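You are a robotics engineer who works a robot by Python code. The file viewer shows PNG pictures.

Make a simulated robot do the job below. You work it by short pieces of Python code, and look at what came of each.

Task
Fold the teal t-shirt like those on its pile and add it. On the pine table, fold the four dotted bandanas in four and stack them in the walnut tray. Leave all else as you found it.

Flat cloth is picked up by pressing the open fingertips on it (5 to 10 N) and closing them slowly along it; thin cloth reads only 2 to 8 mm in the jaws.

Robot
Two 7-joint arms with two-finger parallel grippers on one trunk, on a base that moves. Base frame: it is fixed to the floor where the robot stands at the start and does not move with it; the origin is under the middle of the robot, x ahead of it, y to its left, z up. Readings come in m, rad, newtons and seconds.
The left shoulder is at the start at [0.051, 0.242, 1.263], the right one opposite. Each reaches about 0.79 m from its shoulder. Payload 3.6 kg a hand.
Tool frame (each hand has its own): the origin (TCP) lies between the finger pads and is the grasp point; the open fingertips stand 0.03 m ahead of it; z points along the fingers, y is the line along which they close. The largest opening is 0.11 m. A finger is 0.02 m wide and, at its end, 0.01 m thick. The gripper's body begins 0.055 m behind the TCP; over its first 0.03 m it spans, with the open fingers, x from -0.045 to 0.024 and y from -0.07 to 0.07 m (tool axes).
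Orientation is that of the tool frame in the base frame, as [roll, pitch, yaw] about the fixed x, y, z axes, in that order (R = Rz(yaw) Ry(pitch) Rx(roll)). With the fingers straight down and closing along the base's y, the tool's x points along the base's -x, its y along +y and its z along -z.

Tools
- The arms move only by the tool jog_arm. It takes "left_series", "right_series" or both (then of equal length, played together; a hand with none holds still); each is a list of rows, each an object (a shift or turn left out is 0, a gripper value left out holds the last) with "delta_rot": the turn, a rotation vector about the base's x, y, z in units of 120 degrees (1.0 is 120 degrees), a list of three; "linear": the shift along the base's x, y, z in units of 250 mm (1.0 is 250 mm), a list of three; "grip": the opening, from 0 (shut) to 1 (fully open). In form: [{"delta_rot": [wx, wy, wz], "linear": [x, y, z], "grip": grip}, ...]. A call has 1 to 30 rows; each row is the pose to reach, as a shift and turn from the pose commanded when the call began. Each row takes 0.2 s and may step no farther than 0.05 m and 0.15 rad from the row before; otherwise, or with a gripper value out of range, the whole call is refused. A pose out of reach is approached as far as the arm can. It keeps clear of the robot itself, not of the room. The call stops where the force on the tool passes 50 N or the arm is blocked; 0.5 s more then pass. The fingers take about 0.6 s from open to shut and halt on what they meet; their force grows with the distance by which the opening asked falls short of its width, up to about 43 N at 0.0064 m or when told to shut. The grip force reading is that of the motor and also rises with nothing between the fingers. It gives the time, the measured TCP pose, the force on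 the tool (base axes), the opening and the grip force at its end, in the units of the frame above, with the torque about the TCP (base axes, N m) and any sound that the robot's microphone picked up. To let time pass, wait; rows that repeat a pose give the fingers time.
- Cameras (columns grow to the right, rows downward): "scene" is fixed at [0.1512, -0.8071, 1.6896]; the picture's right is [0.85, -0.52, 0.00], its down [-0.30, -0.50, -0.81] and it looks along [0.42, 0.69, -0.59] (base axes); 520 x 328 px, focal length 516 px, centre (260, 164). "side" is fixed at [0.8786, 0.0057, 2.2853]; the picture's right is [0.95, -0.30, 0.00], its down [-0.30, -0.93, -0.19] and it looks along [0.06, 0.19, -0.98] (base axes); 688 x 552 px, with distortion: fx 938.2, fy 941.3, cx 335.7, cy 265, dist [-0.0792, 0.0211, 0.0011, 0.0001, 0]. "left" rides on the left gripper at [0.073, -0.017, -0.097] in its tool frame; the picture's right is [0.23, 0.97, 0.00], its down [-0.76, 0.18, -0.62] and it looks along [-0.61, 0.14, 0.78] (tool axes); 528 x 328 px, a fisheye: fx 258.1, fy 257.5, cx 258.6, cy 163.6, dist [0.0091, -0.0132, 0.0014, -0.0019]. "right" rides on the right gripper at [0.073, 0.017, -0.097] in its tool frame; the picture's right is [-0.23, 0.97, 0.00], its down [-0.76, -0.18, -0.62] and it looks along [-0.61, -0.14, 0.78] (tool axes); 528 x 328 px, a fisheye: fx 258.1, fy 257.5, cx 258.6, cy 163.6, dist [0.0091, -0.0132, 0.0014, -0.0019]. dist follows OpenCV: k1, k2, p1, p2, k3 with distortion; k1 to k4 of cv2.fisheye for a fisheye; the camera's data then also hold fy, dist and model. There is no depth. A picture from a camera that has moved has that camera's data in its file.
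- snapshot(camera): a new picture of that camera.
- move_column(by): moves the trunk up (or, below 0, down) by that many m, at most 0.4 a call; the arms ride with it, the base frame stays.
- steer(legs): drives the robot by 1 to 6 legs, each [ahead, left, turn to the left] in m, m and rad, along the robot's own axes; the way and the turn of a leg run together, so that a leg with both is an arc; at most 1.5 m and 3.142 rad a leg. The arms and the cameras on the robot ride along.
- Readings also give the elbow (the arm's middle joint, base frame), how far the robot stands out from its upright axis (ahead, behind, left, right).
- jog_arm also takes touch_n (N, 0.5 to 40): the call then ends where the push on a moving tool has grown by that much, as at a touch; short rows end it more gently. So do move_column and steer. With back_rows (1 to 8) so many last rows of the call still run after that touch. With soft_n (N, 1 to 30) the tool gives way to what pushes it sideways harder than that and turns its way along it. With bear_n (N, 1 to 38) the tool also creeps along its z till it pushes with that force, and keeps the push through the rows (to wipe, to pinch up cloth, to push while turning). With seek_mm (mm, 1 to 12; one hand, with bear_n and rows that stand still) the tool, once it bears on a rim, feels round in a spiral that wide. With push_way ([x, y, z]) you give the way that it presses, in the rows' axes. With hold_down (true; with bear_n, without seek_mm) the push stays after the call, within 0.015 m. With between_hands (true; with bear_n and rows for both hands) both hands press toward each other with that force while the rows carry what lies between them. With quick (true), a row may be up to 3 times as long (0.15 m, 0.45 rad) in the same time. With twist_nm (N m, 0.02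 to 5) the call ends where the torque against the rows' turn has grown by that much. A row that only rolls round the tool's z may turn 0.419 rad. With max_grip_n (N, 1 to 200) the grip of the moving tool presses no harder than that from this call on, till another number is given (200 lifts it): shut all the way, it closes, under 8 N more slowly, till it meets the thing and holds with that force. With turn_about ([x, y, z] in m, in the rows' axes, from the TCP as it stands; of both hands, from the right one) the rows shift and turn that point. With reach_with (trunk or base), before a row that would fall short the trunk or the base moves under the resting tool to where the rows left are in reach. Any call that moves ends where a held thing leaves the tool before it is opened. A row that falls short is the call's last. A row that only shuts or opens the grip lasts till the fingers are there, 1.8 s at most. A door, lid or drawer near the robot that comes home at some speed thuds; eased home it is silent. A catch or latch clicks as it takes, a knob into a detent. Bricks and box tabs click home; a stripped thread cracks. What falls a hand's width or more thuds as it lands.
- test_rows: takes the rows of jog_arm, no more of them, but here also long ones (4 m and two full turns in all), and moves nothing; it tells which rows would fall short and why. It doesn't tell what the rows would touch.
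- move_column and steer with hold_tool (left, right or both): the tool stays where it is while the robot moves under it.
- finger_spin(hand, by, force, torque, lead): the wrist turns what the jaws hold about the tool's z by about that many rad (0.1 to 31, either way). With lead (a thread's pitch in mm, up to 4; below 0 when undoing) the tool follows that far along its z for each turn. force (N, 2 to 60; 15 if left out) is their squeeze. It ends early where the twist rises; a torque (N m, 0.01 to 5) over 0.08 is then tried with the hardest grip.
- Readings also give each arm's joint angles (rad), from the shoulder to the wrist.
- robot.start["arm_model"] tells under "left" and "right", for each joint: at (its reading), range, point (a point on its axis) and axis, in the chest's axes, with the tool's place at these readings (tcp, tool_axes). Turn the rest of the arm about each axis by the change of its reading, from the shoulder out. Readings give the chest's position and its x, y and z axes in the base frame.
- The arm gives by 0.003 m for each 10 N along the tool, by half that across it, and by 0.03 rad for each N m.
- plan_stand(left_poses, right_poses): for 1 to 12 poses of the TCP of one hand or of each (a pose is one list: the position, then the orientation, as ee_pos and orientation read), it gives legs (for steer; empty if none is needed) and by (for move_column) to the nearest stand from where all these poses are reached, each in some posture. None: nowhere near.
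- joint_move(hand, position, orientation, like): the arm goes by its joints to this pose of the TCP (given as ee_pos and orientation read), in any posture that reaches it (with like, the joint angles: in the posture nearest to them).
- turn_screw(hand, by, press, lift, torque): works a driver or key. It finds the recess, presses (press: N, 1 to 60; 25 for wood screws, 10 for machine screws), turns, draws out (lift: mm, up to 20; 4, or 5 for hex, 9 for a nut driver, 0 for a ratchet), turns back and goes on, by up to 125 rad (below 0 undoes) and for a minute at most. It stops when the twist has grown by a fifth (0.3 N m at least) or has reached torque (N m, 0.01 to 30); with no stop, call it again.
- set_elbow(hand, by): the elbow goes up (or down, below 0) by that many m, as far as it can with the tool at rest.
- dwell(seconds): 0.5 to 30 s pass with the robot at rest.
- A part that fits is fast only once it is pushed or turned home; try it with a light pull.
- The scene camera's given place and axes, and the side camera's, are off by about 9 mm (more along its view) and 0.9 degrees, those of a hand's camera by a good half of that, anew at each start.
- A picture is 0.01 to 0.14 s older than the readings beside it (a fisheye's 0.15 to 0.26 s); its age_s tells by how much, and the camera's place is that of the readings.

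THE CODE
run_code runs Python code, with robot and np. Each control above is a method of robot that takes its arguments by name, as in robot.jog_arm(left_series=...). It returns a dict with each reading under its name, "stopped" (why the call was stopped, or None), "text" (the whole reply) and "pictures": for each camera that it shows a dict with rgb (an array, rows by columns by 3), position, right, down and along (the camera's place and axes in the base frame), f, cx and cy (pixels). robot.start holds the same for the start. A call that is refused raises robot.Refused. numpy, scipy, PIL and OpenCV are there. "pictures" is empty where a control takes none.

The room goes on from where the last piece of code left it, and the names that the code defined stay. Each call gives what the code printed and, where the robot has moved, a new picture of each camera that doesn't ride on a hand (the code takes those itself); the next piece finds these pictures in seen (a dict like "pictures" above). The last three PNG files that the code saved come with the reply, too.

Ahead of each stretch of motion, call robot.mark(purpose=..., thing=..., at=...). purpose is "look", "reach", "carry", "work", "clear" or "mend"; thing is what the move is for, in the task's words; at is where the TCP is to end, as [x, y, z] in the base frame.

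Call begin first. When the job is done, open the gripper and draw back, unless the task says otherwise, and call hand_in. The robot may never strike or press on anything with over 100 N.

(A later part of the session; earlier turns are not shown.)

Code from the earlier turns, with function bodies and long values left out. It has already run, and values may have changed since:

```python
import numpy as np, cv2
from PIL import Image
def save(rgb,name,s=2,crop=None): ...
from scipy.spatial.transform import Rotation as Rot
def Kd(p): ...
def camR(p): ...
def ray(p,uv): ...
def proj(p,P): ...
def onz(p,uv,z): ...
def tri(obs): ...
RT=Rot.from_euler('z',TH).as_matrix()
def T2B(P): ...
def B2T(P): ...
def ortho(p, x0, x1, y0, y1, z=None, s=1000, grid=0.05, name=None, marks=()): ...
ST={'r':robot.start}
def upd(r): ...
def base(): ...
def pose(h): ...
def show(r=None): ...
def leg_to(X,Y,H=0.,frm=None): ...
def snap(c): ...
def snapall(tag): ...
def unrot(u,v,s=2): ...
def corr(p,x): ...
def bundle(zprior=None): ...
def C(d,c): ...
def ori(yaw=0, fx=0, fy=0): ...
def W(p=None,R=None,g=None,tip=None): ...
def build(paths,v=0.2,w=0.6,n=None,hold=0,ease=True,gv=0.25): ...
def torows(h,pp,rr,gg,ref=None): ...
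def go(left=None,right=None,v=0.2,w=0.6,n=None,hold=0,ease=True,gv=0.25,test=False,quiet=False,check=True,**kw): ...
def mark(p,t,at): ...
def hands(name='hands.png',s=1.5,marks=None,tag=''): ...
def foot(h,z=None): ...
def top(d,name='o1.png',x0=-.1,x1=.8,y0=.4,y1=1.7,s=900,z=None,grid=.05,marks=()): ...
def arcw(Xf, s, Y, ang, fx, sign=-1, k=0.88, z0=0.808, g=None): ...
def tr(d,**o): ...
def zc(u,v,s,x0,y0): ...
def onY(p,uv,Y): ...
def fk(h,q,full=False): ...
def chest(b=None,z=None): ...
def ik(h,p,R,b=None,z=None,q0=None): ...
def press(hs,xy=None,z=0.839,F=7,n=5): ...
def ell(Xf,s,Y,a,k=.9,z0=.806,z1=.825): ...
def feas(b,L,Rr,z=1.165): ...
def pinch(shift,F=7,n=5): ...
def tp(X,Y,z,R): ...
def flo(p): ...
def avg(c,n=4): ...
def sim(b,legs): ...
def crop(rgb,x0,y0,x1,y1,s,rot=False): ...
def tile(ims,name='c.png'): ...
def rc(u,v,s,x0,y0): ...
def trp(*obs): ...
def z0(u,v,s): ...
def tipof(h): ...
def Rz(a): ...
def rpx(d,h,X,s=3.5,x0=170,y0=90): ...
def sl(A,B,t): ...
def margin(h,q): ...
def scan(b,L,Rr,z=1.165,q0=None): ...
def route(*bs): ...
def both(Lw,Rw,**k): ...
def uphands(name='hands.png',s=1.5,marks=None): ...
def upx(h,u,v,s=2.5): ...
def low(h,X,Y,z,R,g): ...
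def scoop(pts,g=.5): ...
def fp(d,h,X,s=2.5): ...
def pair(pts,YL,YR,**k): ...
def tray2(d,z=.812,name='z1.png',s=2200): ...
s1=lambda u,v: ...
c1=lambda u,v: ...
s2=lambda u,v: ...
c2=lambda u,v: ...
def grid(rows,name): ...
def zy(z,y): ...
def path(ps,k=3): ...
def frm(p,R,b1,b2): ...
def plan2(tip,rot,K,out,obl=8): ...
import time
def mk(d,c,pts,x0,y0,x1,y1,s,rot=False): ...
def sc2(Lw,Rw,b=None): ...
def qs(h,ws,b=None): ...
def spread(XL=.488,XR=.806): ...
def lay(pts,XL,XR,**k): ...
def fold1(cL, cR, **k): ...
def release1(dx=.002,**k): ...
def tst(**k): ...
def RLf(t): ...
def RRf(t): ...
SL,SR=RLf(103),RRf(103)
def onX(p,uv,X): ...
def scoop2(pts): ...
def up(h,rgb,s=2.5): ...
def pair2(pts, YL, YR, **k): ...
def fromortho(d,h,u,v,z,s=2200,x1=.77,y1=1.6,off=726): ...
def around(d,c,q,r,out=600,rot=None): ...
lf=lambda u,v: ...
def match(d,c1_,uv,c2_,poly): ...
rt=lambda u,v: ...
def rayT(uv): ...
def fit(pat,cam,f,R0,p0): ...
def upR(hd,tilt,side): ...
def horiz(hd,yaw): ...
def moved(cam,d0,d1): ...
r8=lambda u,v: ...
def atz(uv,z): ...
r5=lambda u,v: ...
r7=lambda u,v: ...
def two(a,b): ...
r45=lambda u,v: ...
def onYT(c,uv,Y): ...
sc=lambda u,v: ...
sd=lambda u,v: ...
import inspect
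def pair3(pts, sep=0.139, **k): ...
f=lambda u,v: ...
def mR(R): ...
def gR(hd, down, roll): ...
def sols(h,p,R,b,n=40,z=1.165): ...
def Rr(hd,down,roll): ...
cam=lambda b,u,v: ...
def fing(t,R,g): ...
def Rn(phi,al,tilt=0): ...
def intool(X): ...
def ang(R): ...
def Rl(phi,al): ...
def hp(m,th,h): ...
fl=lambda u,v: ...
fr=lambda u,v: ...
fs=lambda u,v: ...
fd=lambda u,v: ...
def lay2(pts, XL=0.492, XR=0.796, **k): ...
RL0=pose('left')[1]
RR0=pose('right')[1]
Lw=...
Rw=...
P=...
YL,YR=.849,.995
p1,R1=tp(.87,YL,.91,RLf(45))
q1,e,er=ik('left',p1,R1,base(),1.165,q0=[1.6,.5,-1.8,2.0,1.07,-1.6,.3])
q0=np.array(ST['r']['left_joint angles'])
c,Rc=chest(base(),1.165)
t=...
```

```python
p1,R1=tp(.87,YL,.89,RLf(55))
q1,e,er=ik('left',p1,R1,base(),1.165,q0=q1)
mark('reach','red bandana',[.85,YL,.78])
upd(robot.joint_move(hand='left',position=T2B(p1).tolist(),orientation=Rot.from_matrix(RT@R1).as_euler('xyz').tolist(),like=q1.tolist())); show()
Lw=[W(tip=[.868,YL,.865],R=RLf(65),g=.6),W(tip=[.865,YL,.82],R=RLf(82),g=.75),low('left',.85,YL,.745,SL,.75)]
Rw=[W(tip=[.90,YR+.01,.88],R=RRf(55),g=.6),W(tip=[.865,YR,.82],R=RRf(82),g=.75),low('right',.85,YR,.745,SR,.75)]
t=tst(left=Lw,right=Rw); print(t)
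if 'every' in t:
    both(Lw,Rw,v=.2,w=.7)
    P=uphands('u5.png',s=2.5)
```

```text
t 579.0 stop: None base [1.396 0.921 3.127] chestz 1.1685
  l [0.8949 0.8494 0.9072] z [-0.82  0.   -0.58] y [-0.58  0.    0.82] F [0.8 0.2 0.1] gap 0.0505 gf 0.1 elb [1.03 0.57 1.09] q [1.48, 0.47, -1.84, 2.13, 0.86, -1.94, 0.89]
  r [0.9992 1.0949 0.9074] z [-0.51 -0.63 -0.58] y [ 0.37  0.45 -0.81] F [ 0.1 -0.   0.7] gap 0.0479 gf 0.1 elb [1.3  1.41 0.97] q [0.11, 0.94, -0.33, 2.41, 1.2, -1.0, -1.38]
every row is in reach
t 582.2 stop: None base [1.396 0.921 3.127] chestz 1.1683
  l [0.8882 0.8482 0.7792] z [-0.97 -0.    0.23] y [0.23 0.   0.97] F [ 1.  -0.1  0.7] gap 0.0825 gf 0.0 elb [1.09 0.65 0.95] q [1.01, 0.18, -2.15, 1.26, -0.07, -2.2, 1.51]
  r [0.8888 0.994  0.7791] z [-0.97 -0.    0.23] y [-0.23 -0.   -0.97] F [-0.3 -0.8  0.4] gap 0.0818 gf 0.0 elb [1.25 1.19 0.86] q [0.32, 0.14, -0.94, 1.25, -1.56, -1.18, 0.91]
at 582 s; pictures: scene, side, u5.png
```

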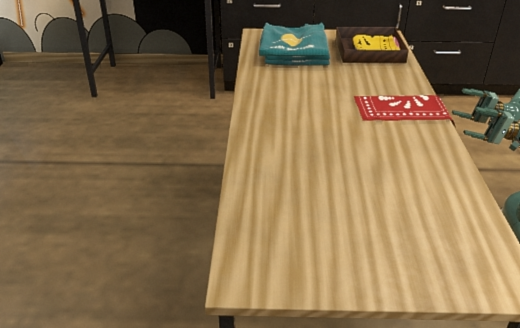

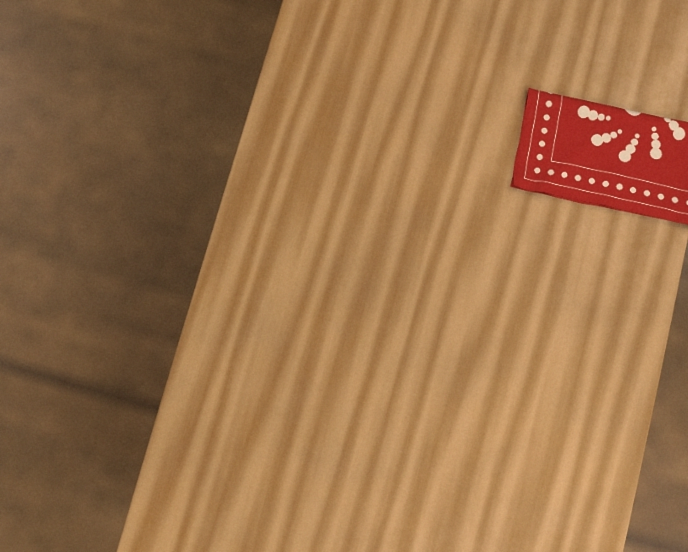

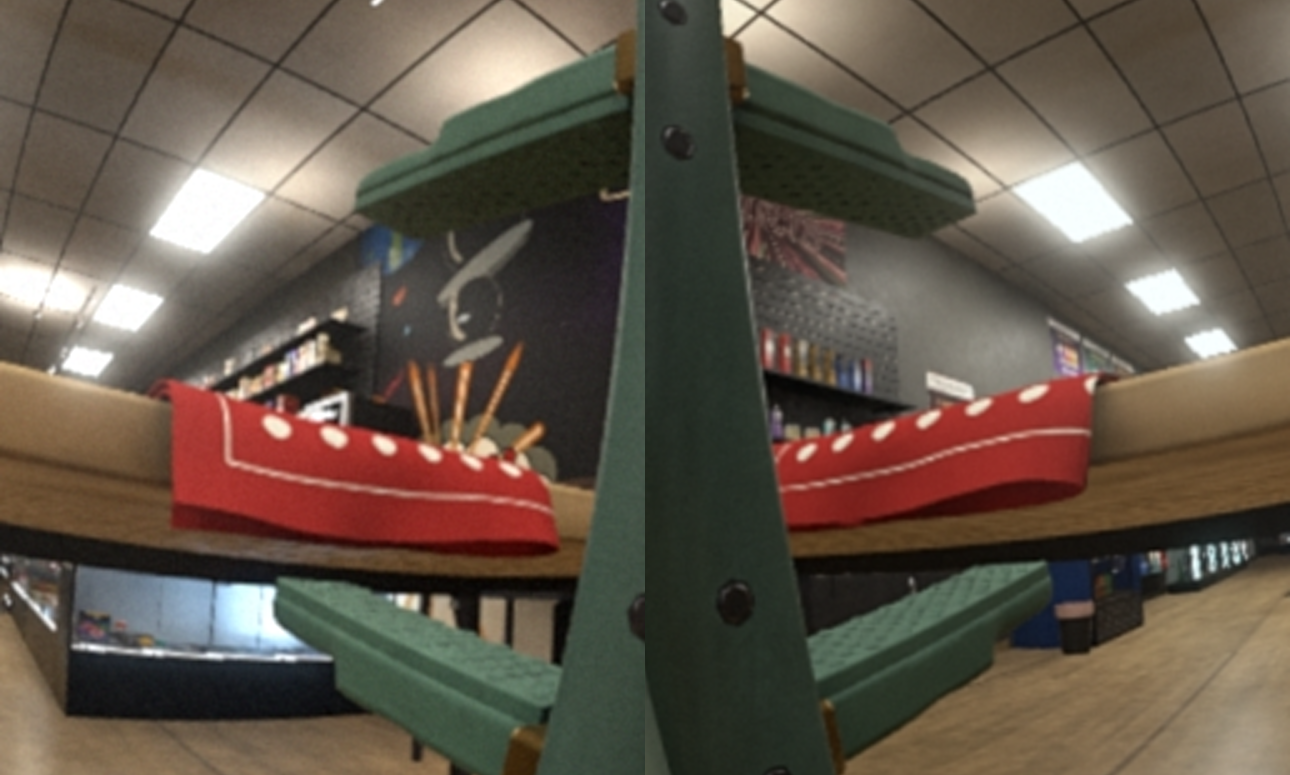

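```python
tr(P,left=upx('left',558,548),right=upx('right',1087,490))
tr(P,left=upx('left',431,453),right=upx('right',929,420))
tr(P,left=upx('left',385,445),right=upx('right',883,431))
tr(P,left=upx('left',277,427),right=upx('right',806,452))
for X in (.79,.797,.805): print(X,onX(C(P,'left'),upx('left',172,527),X).round(3),onX(C(P,'left'),upx('left',172,503),X).round(3),onX(C(P,'left'),upx('left',231,462),X).round(3))
```

```text
[0.804 0.996 0.767] [array([-0.8, -0.1]), array([-1.1,  0.2])]
[0.793 0.931 0.801] [array([0.9, 0.2]), array([ 1. , -0.2])]
[0.793 0.909 0.801] [array([1.5, 0.3]), array([ 1.3, -0.3])]
[0.793 0.864 0.799] [array([2.2, 0.5]), array([ 1.6, -0.3])]
0.79 [0.79  0.833 0.76 ] [0.79  0.833 0.768] [0.79  0.851 0.783]
0.797 [0.797 0.831 0.76 ] [0.797 0.83  0.767] [0.797 0.848 0.782]
0.805 [0.805 0.828 0.759] [0.805 0.828 0.765] [0.805 0.844 0.78 ]
at 582 s; pictures: none, as the robot has not moved
```

```python
YL,YR=.847,.991
A=scoop2([(.80,.747,.78),(.777,.748,.78)]); B=scoop2([(.778,.757,.76),(.791,.767,.7),(.80,.782,.6),(.804,.799,.5)])
print(tst(left=A[0]+B[0],right=A[1]+B[1]))
mark('reach','red bandana',[.805,YL,.802])
both(*A,v=.08,quiet=True)
both(*B,v=.045)
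P=uphands('u6.png',s=2.5)
Image.fromarray(crop(P['scene']['rgb'],410,75,510,150,9)).save('sc13.png')
```

```text
every row is in reach
t 585.6 stop: None base [1.396 0.921 3.127] chestz 1.1682
  l [0.8393 0.847  0.8187] z [-0.98 -0.    0.22] y [ 0.22 -0.01  0.98] F [1.6 0.3 0.7] gap 0.0551 gf 0.0 elb [1.06 0.64 0.98] q [1.15, 0.21, -2.14, 1.32, -0.05, -2.08, 1.43]
  r [0.8392 0.9917 0.8196] z [-0.98  0.    0.22] y [-0.22  0.   -0.98] F [-0.1 -0.9 -0.1] gap 0.0551 gf 0.0 elb [1.22 1.18 0.87] q [0.41, 0.13, -0.89, 1.29, -1.49, -1.05, 0.76]
at 586 s; pictures: scene, side, u6.png, sc13.png
```

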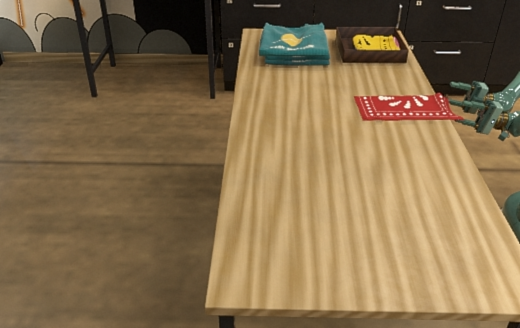

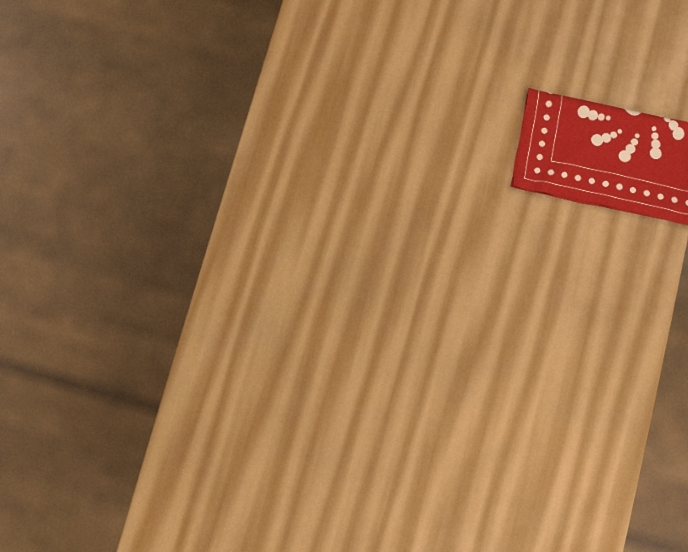

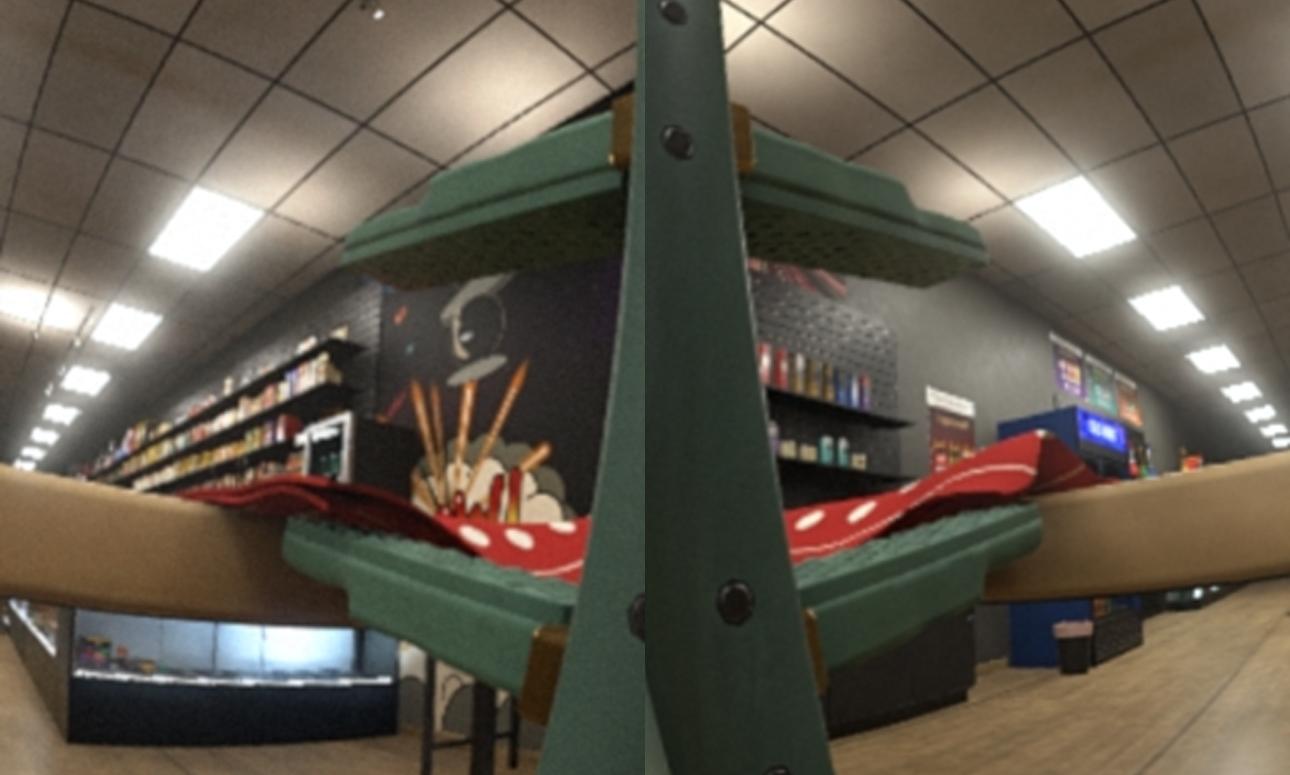

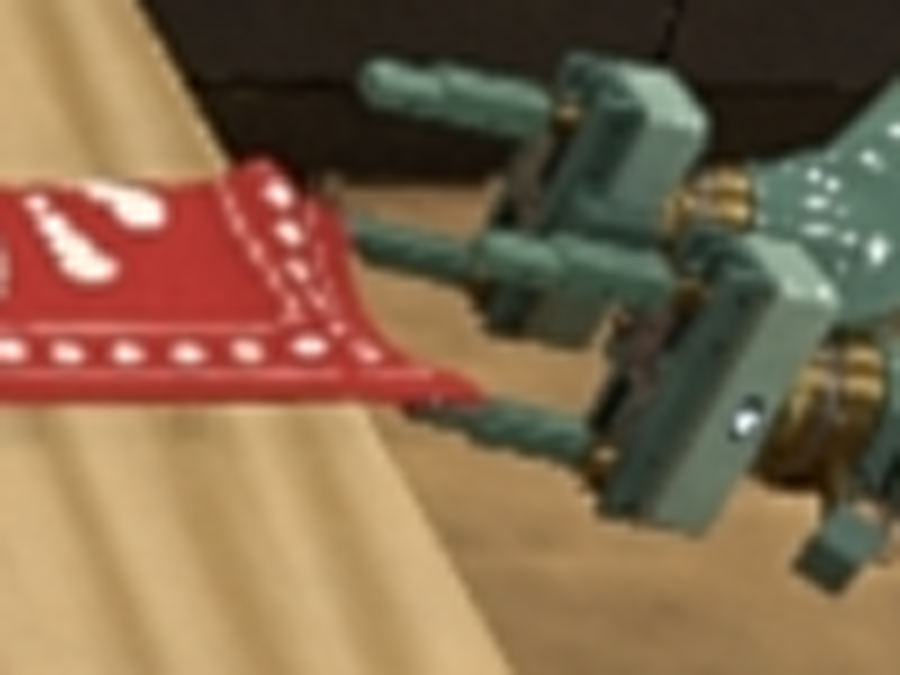

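```python
Q={'right':avg('right',4)}
im=crop(Q['right']['rgb'],170,110,270,290,7,True)
Image.fromarray(np.rot90(im,1)).save('zr.png')
for X in (.80,.81,.82): print(X,onX(C(P,'right'),upx('right',1035,492),X).round(3),onX(C(P,'right'),upx('right',1040,432),X).round(3),onX(C(P,'right'),upx('right',950,497),X).round(3))
print(tr(P,right=upx('right',1040,432),scene=zc(262,165,9,410,75)))
```

```text
0.8 [0.8   0.999 0.802] [0.8   1.001 0.816] [0.8   0.974 0.804]
0.81 [0.81  1.004 0.8  ] [0.81  1.006 0.813] [0.81  0.981 0.802]
0.82 [0.82  1.009 0.799] [0.82  1.011 0.811] [0.82  0.988 0.801]
[0.788 0.995 0.818] [array([1.6, 0.5]), array([ 0. , -0.3])]
[0.78757679 0.99503827 0.81769834]
at 586 s; pictures: zr.png
```

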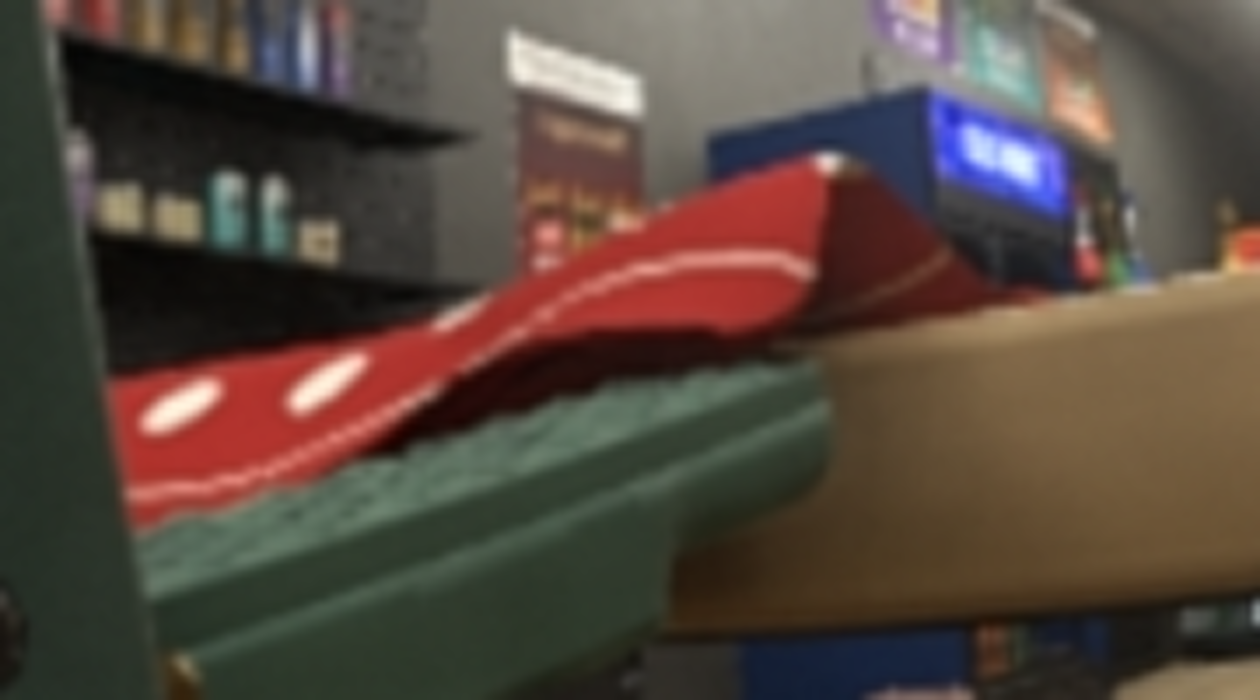

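```python
Lw=[low('left',.804,YL,.806,SL,.35),low('left',.804,YL,.808,SL,0)]
Rw=[low('right',.802,YR,.812,SR,.35),low('right',.80,YR,.814,SR,0)]
both(Lw,Rw,v=.03,gv=.1,hold=2)
P=uphands('u7.png',s=2.5)
Image.fromarray(crop(P['scene']['rgb'],410,75,510,150,9)).save('sc14.png')
```

```text
t 587.4 stop: None base [1.396 0.921 3.127] chestz 1.168
  l [0.8332 0.8474 0.801 ] z [-0.97 -0.    0.23] y [0.23 0.   0.97] F [ 1.5 -0.2  0.8] gap 0.0026 gf 43.2 elb [1.06 0.66 0.97] q [1.13, 0.16, -2.19, 1.2, -0.04, -2.05, 1.48]
  r [0.8293 0.9905 0.8073] z [-0.97  0.    0.23] y [-0.23  0.   -0.97] F [-0.1 -1.   0.3] gap 0.002 gf 41.3 elb [1.21 1.17 0.87] q [0.45, 0.1, -0.9, 1.18, -1.52, -1.08, 0.85]
at 587 s; pictures: scene, side, u7.png, sc14.png
```

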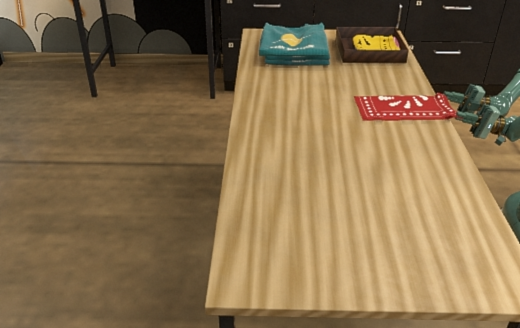

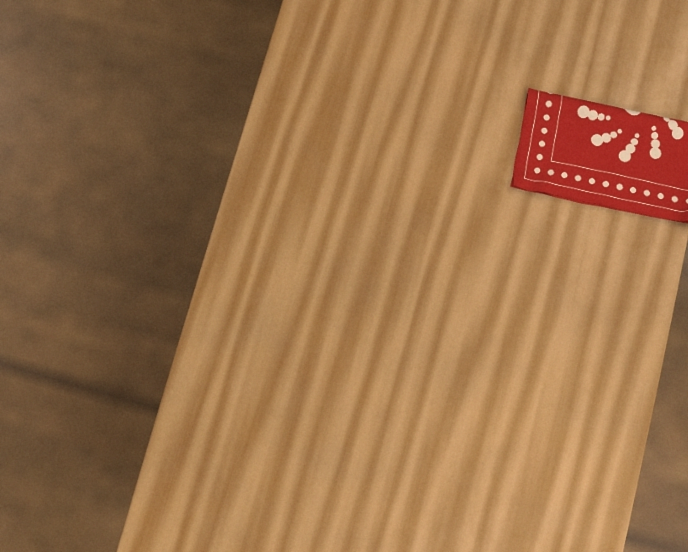

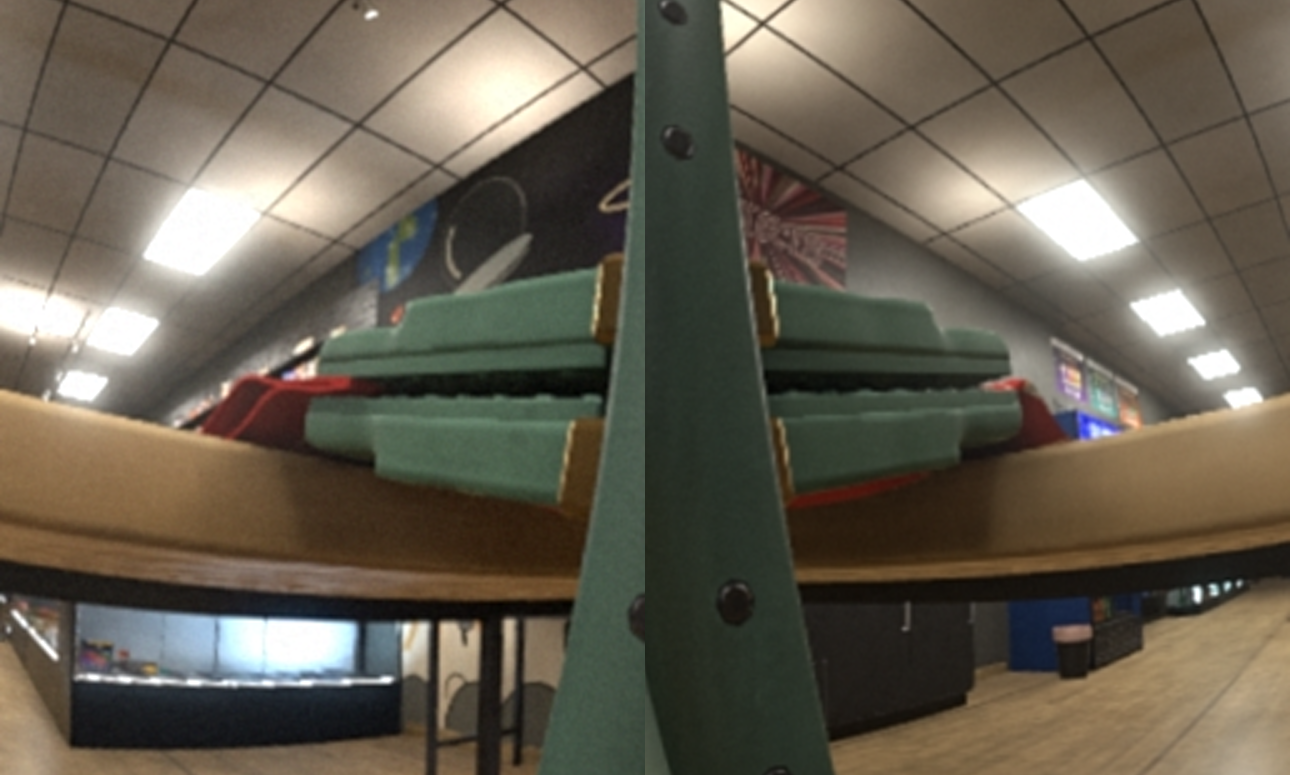

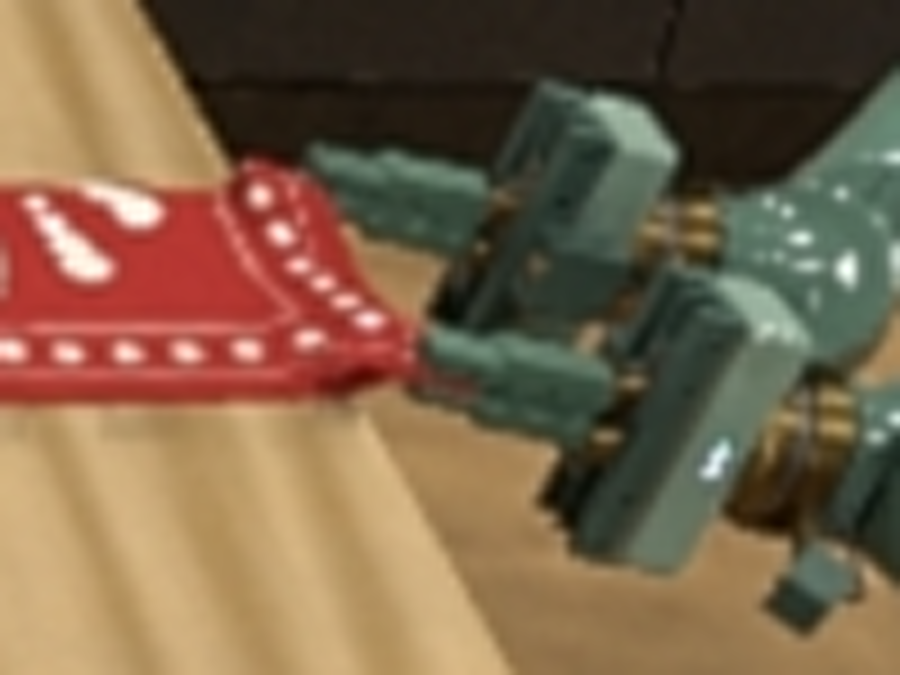

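```python
mark('carry','red bandana',[.74,YL,1.25])
Lw=[W(tip=[x,YL,z],R=RLf(t)) for x,z,t in[(.802,.835,98),(.77,.93,80),(.74,1.07,60),(.74,1.25,50)]]
Rw=[W(tip=[x,YR+d,z],R=RRf(t)) for x,z,t,d in[(.802,.838,98,0),(.77,.93,80,.002),(.74,1.07,60,.003),(.74,1.25,50,.003)]]
t=tst(left=Lw,right=Rw); print(t)
if 'every' in t:
    both(Lw,Rw,v=.18)
    P=hands('h25.png')
    Image.fromarray(crop(P['scene']['rgb'],380,0,520,130,5)).save('sc15.png')
```

```text
every row is in reach
t 591.0 stop: None base [1.396 0.921 3.127] chestz 1.1684
  l [0.7629 0.8468 1.27  ] z [-0.76  0.   -0.65] y [-0.65 -0.    0.76] F [0.9 0.  0.1] gap 0.0026 gf 43.0 elb [1.05 0.6  1.33] q [2.3, 0.35, -1.65, 1.43, 1.79, -1.63, 0.05]
  r [0.763  0.9942 1.269 ] z [-0.77  0.   -0.64] y [ 0.64 -0.   -0.77] F [-0.2 -0.7  0.5] gap 0.002 gf 40.8 elb [1.02 1.08 1.14] q [1.55, -0.25, -0.27, 1.4, 0.97, -2.56, -0.21]
at 592 s; pictures: scene, side, h25.png, sc15.png
```

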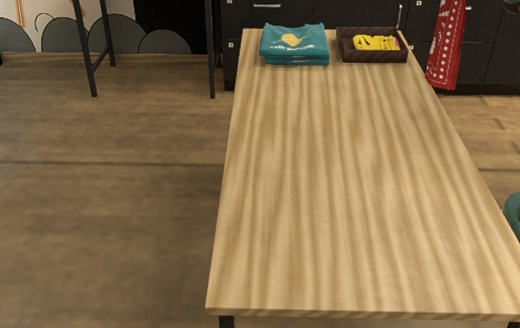

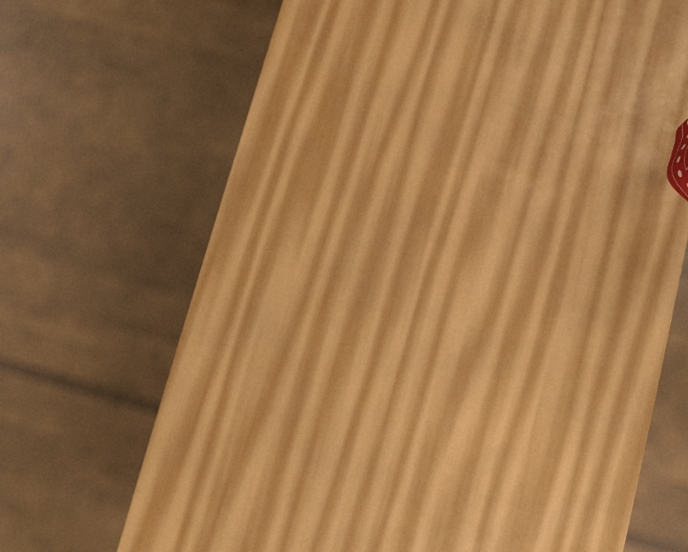

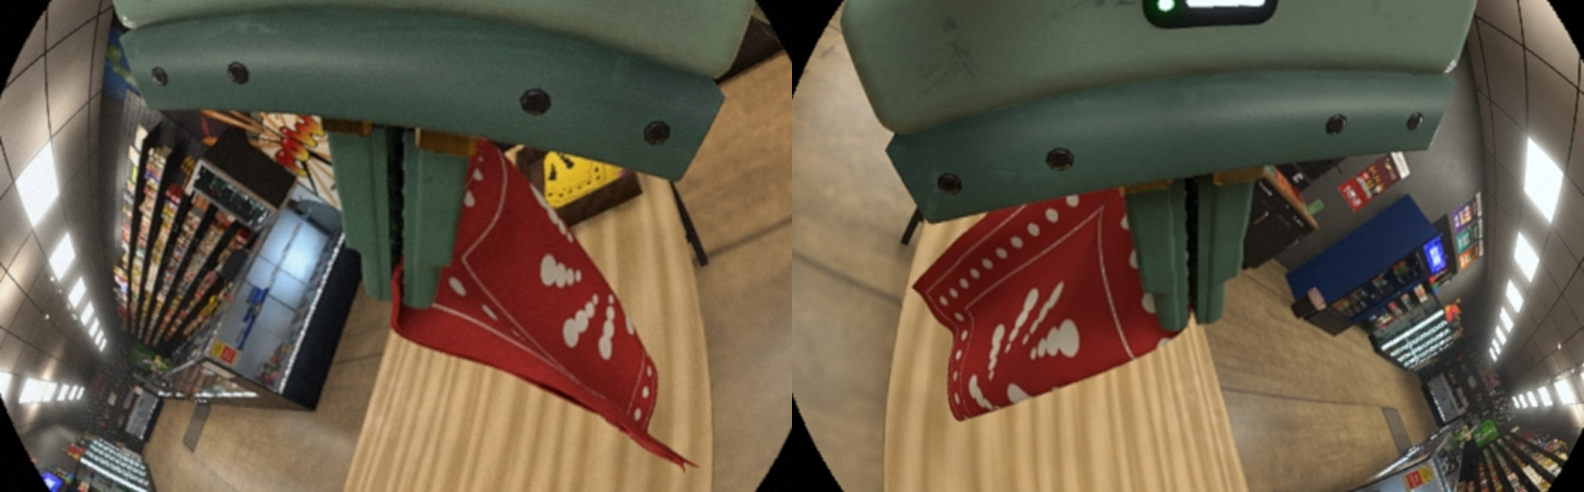

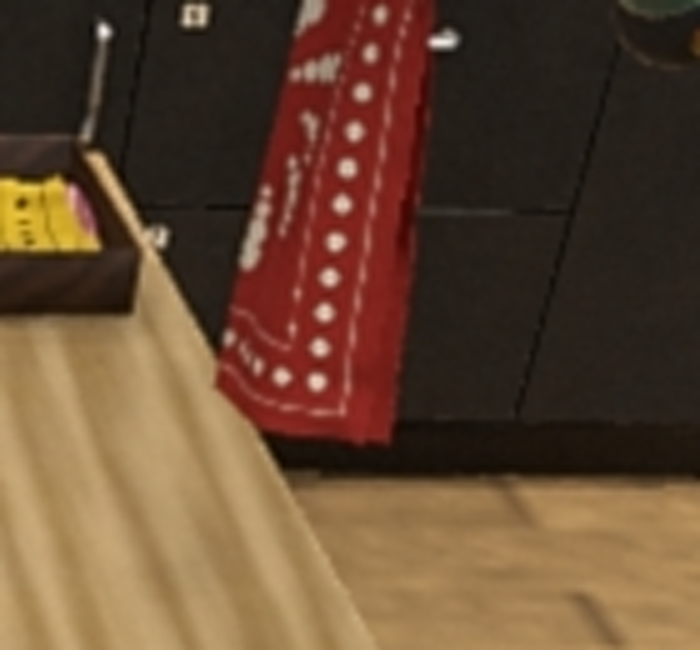

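```python
mark('carry','red bandana',[.58,1.35,1.25])
upd(robot.steer(legs=route((1.235,1.43,179.2)))); show()
print(tipof('left'),tipof('right'))
time.sleep(1.5)
P=hands('h26.png'); tray2(P,z=.85,name='t26.png')
tile([crop(P['left']['rgb'],380,220,490,328,6,True),crop(P['right']['rgb'],60,170,190,310,4.6,True),crop(P['scene']['rgb'],330,0,420,70,8)],'zz26.png')
```

```text
leg dist 0.53 edge dist 0.45
t 595.8 stop: None base [1.234 1.442 3.122] chestz 1.1683
  l [0.6021 1.3664 1.2691] z [-0.76  0.01 -0.65] y [-0.65  0.    0.76] F [ 1.  -0.2  0. ] gap 0.0026 gf 43.1 elb [0.89 1.12 1.32] q [2.3, 0.35, -1.65, 1.44, 1.79, -1.63, 0.05]
  r [0.6033 1.5133 1.269 ] z [-0.77  0.   -0.64] y [ 0.64 -0.   -0.77] F [ 0.5 -0.9  0.6] gap 0.002 gf 41.2 elb [0.86 1.6  1.14] q [1.55, -0.25, -0.27, 1.4, 0.96, -2.56, -0.21]
[0.57919221 1.36653964 1.24974595] [0.58036618 1.5134401  1.24971472]
at 597 s; pictures: scene, side, h26.png, t26.png, zz26.png
```

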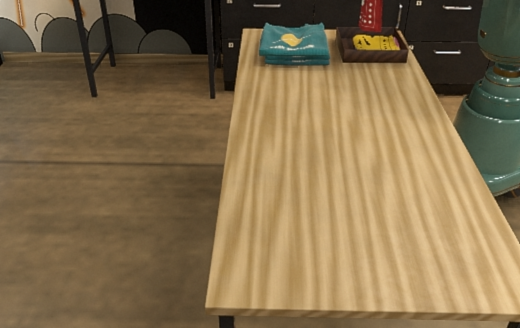

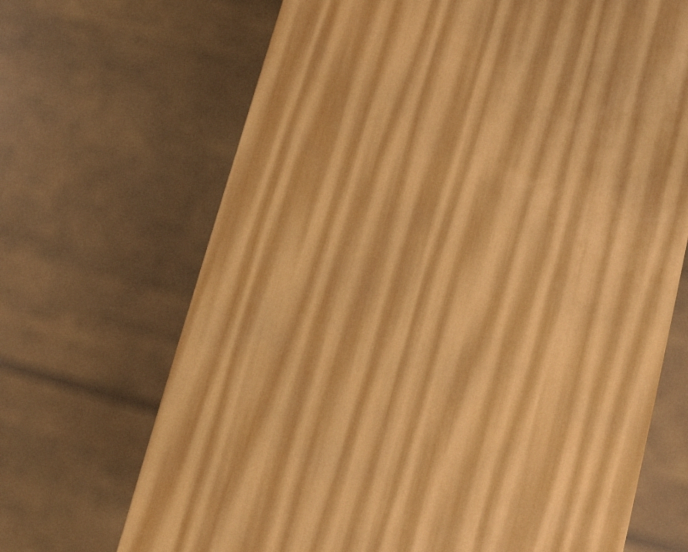

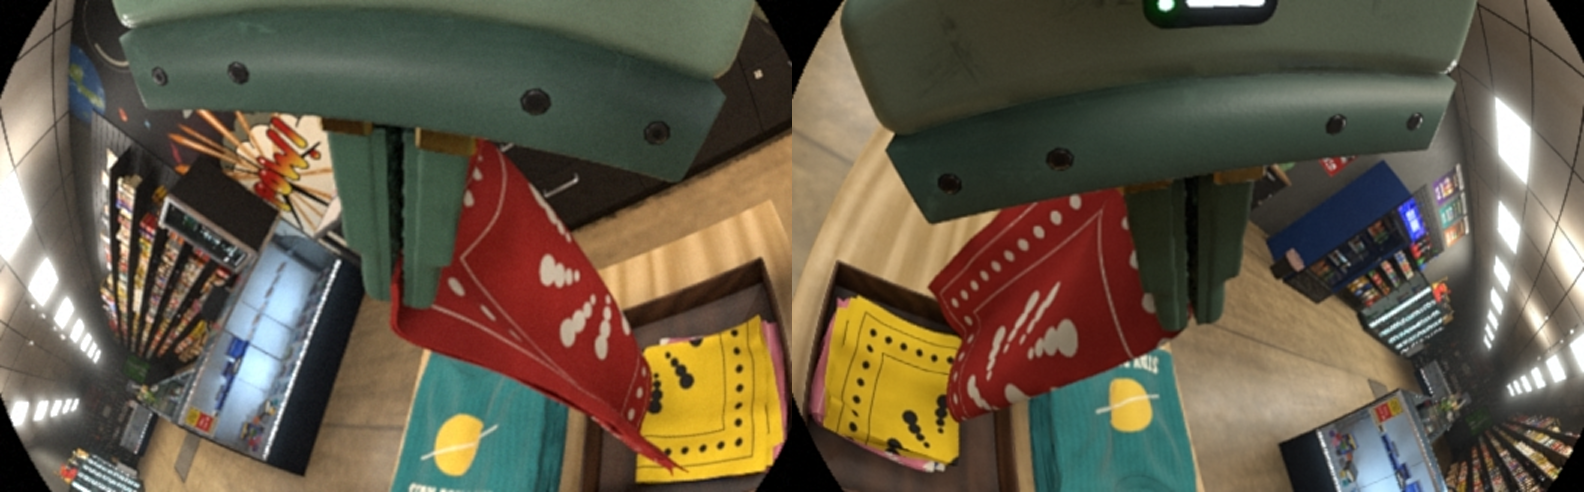

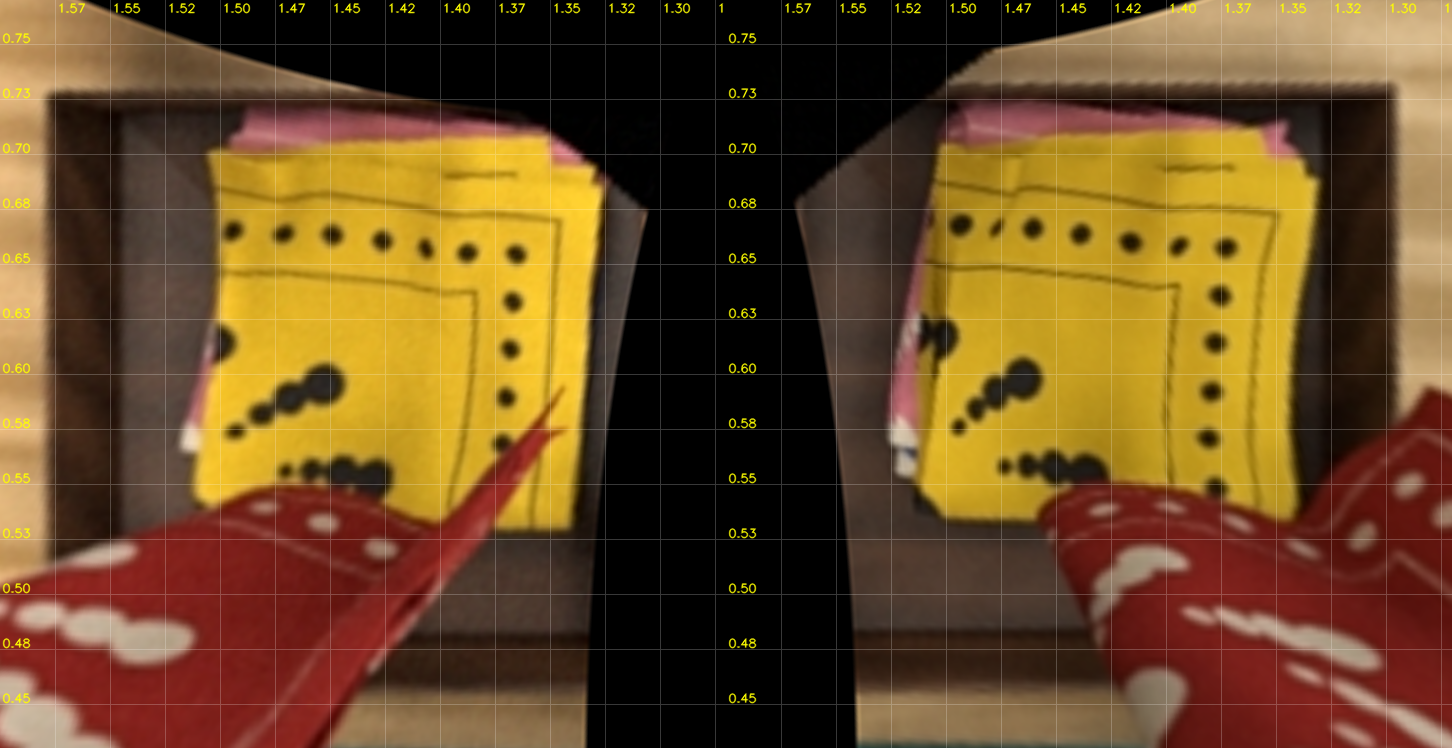

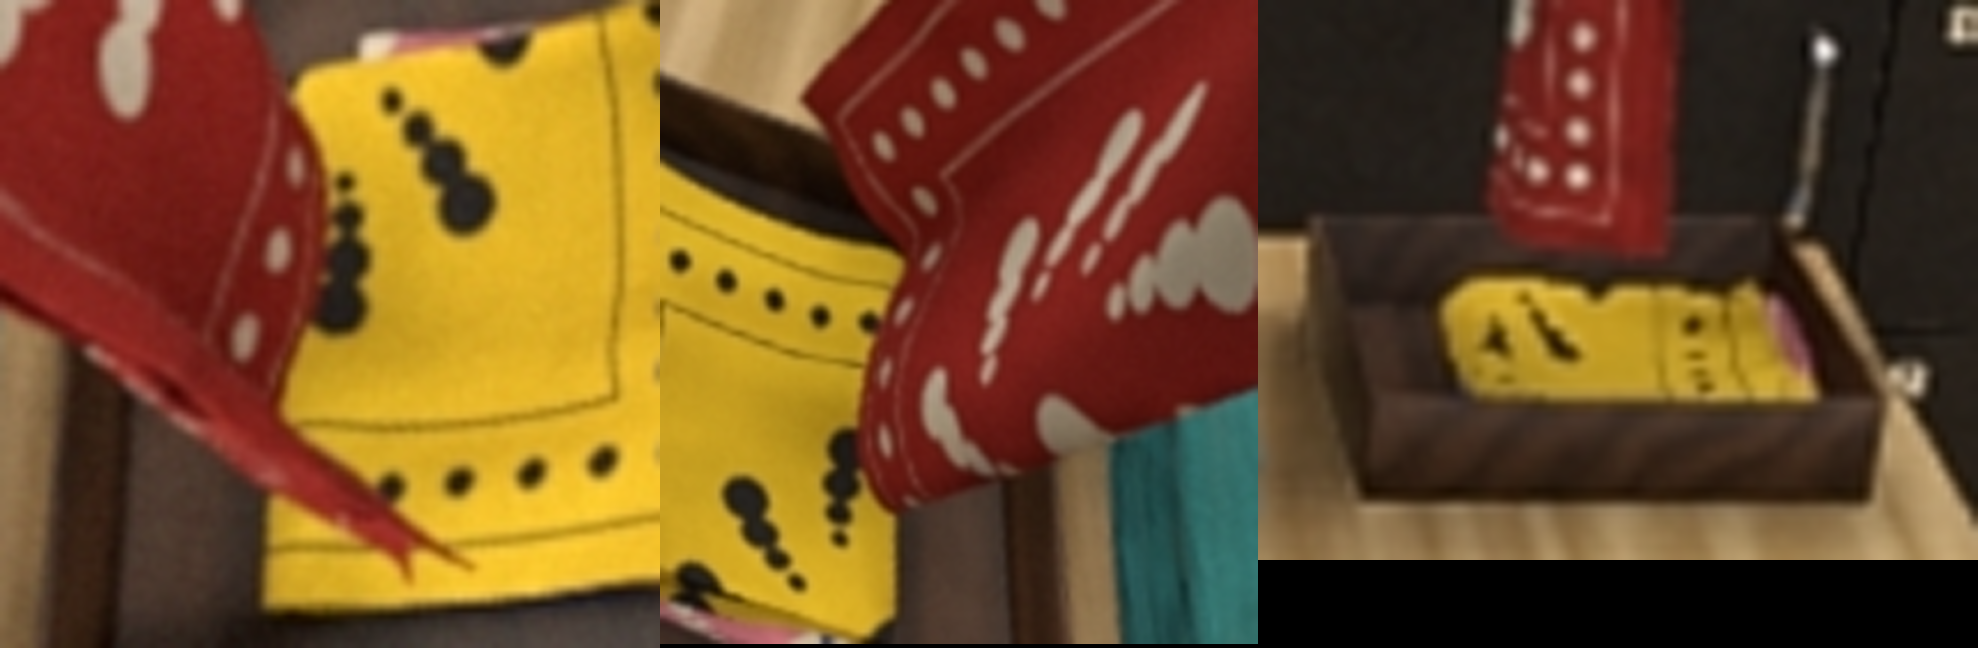

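```python
fl=lambda u,v: rc(u,v,6,380,220); fr=lambda u,v: rc(u-660,v,4.6,60,170); fs=lambda u,v: zc(u-1258,v,8,330,0)
tr(P,left=fl(476,571),right=fr(802,97),scene=fs(1668,254))
tr(P,left=fl(246,337),right=fr(930,258))
tr(P,left=fl(279,250),right=fr(903,307))
tr(P,left=fl(295,165),right=fr(886,368))
print('stack')
for (u1,v1,u2,v2) in[(323,384,1023,379),(233,230,961,225),(332,235,1033,228),(516,254,1226,247),(511,349,1216,342),(476,292,1179,285),(235,431,958,427),(375,478,1086,472)]:
    tr(P,left=fromortho(P,'left',u1,v1,.85),right=fromortho(P,'right',u2,v2,.85))
```

```text
[0.612 1.332 0.928] [array([-1.7, -1.3]), array([1.5, 0. ]), array([-1.3, -0.5])]
[0.559 1.395 0.957] [array([-0.5,  0. ]), array([-0.4, -0.1])]
[0.568 1.416 0.956] [array([-0.5,  0. ]), array([-0.4, -0.1])]
[0.572 1.438 0.953] [array([-0.4,  0. ]), array([-0.4, -0.1])]
stack
[0.593 1.46  0.831] [array([-0.5,  0.1]), array([-0.5, -0.1])]
[0.667 1.493 0.851] [array([-0.6,  0.2]), array([-0.6, -0.2])]
[0.664 1.455 0.831] [array([-0.7,  0.2]), array([-0.7, -0.2])]
[0.655 1.367 0.838] [array([-0.8,  0.2]), array([-0.7, -0.2])]
[0.61  1.37  0.834] [array([-0.8,  0.1]), array([-0.7, -0.2])]
[0.637 1.387 0.833] [array([-0.8,  0.2]), array([-0.7, -0.2])]
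[0.574 1.494 0.848] [array([-0.4,  0.1]), array([-0.5, -0.1])]
[0.551 1.433 0.839] [array([-0.7,  0.1]), array([-0.6, -0.1])]
at 597 s; pictures: none, as the robot has not moved
```

```python
pts=[(.65,1.442,1.24,50,8,.002),(.70,1.442,1.212,50,15,.004),(.716,1.442,1.182,50,17,.005),(.703,1.442,1.158,50,17,.005),(.66,1.443,1.13,47,15,.004),(.604,1.444,1.088,43,11,.002)]
t=pair3(pts,sep=.15,test=True)
if 'every' in t:
    mark('carry','red bandana',[.59,1.37,1.088])
    pair3(pts,sep=.15,v=.09)
    P=hands('h27.png'); tray2(P,z=.84,name='t27.png')
    Image.fromarray(crop(P['scene']['rgb'],310,0,440,90,7)).save('sc16.png')
```

```text
10 rows: every row is in reach
t 602.3 stop: None base [1.234 1.442 3.122] chestz 1.1678
  l [0.6096 1.3664 1.1087] z [-0.67  0.13 -0.73] y [-0.72  0.14  0.68] F [ 1.   0.1 -0.1] gap 0.0026 gf 43.6 elb [0.87 1.08 1.24] q [2.01, 0.48, -1.68, 1.68, 1.56, -1.42, -0.03]
  r [0.6378 1.5144 1.1112] z [-0.67  0.13 -0.73] y [ 0.72 -0.14 -0.68] F [ 0.5 -0.8  0.1] gap 0.002 gf 40.7 elb [0.86 1.76 1.2 ] q [1.83, 0.33, -1.42, 1.68, 1.62, -2.06, 0.56]
at 603 s; pictures: scene, side, h27.png, t27.png, sc16.png
```

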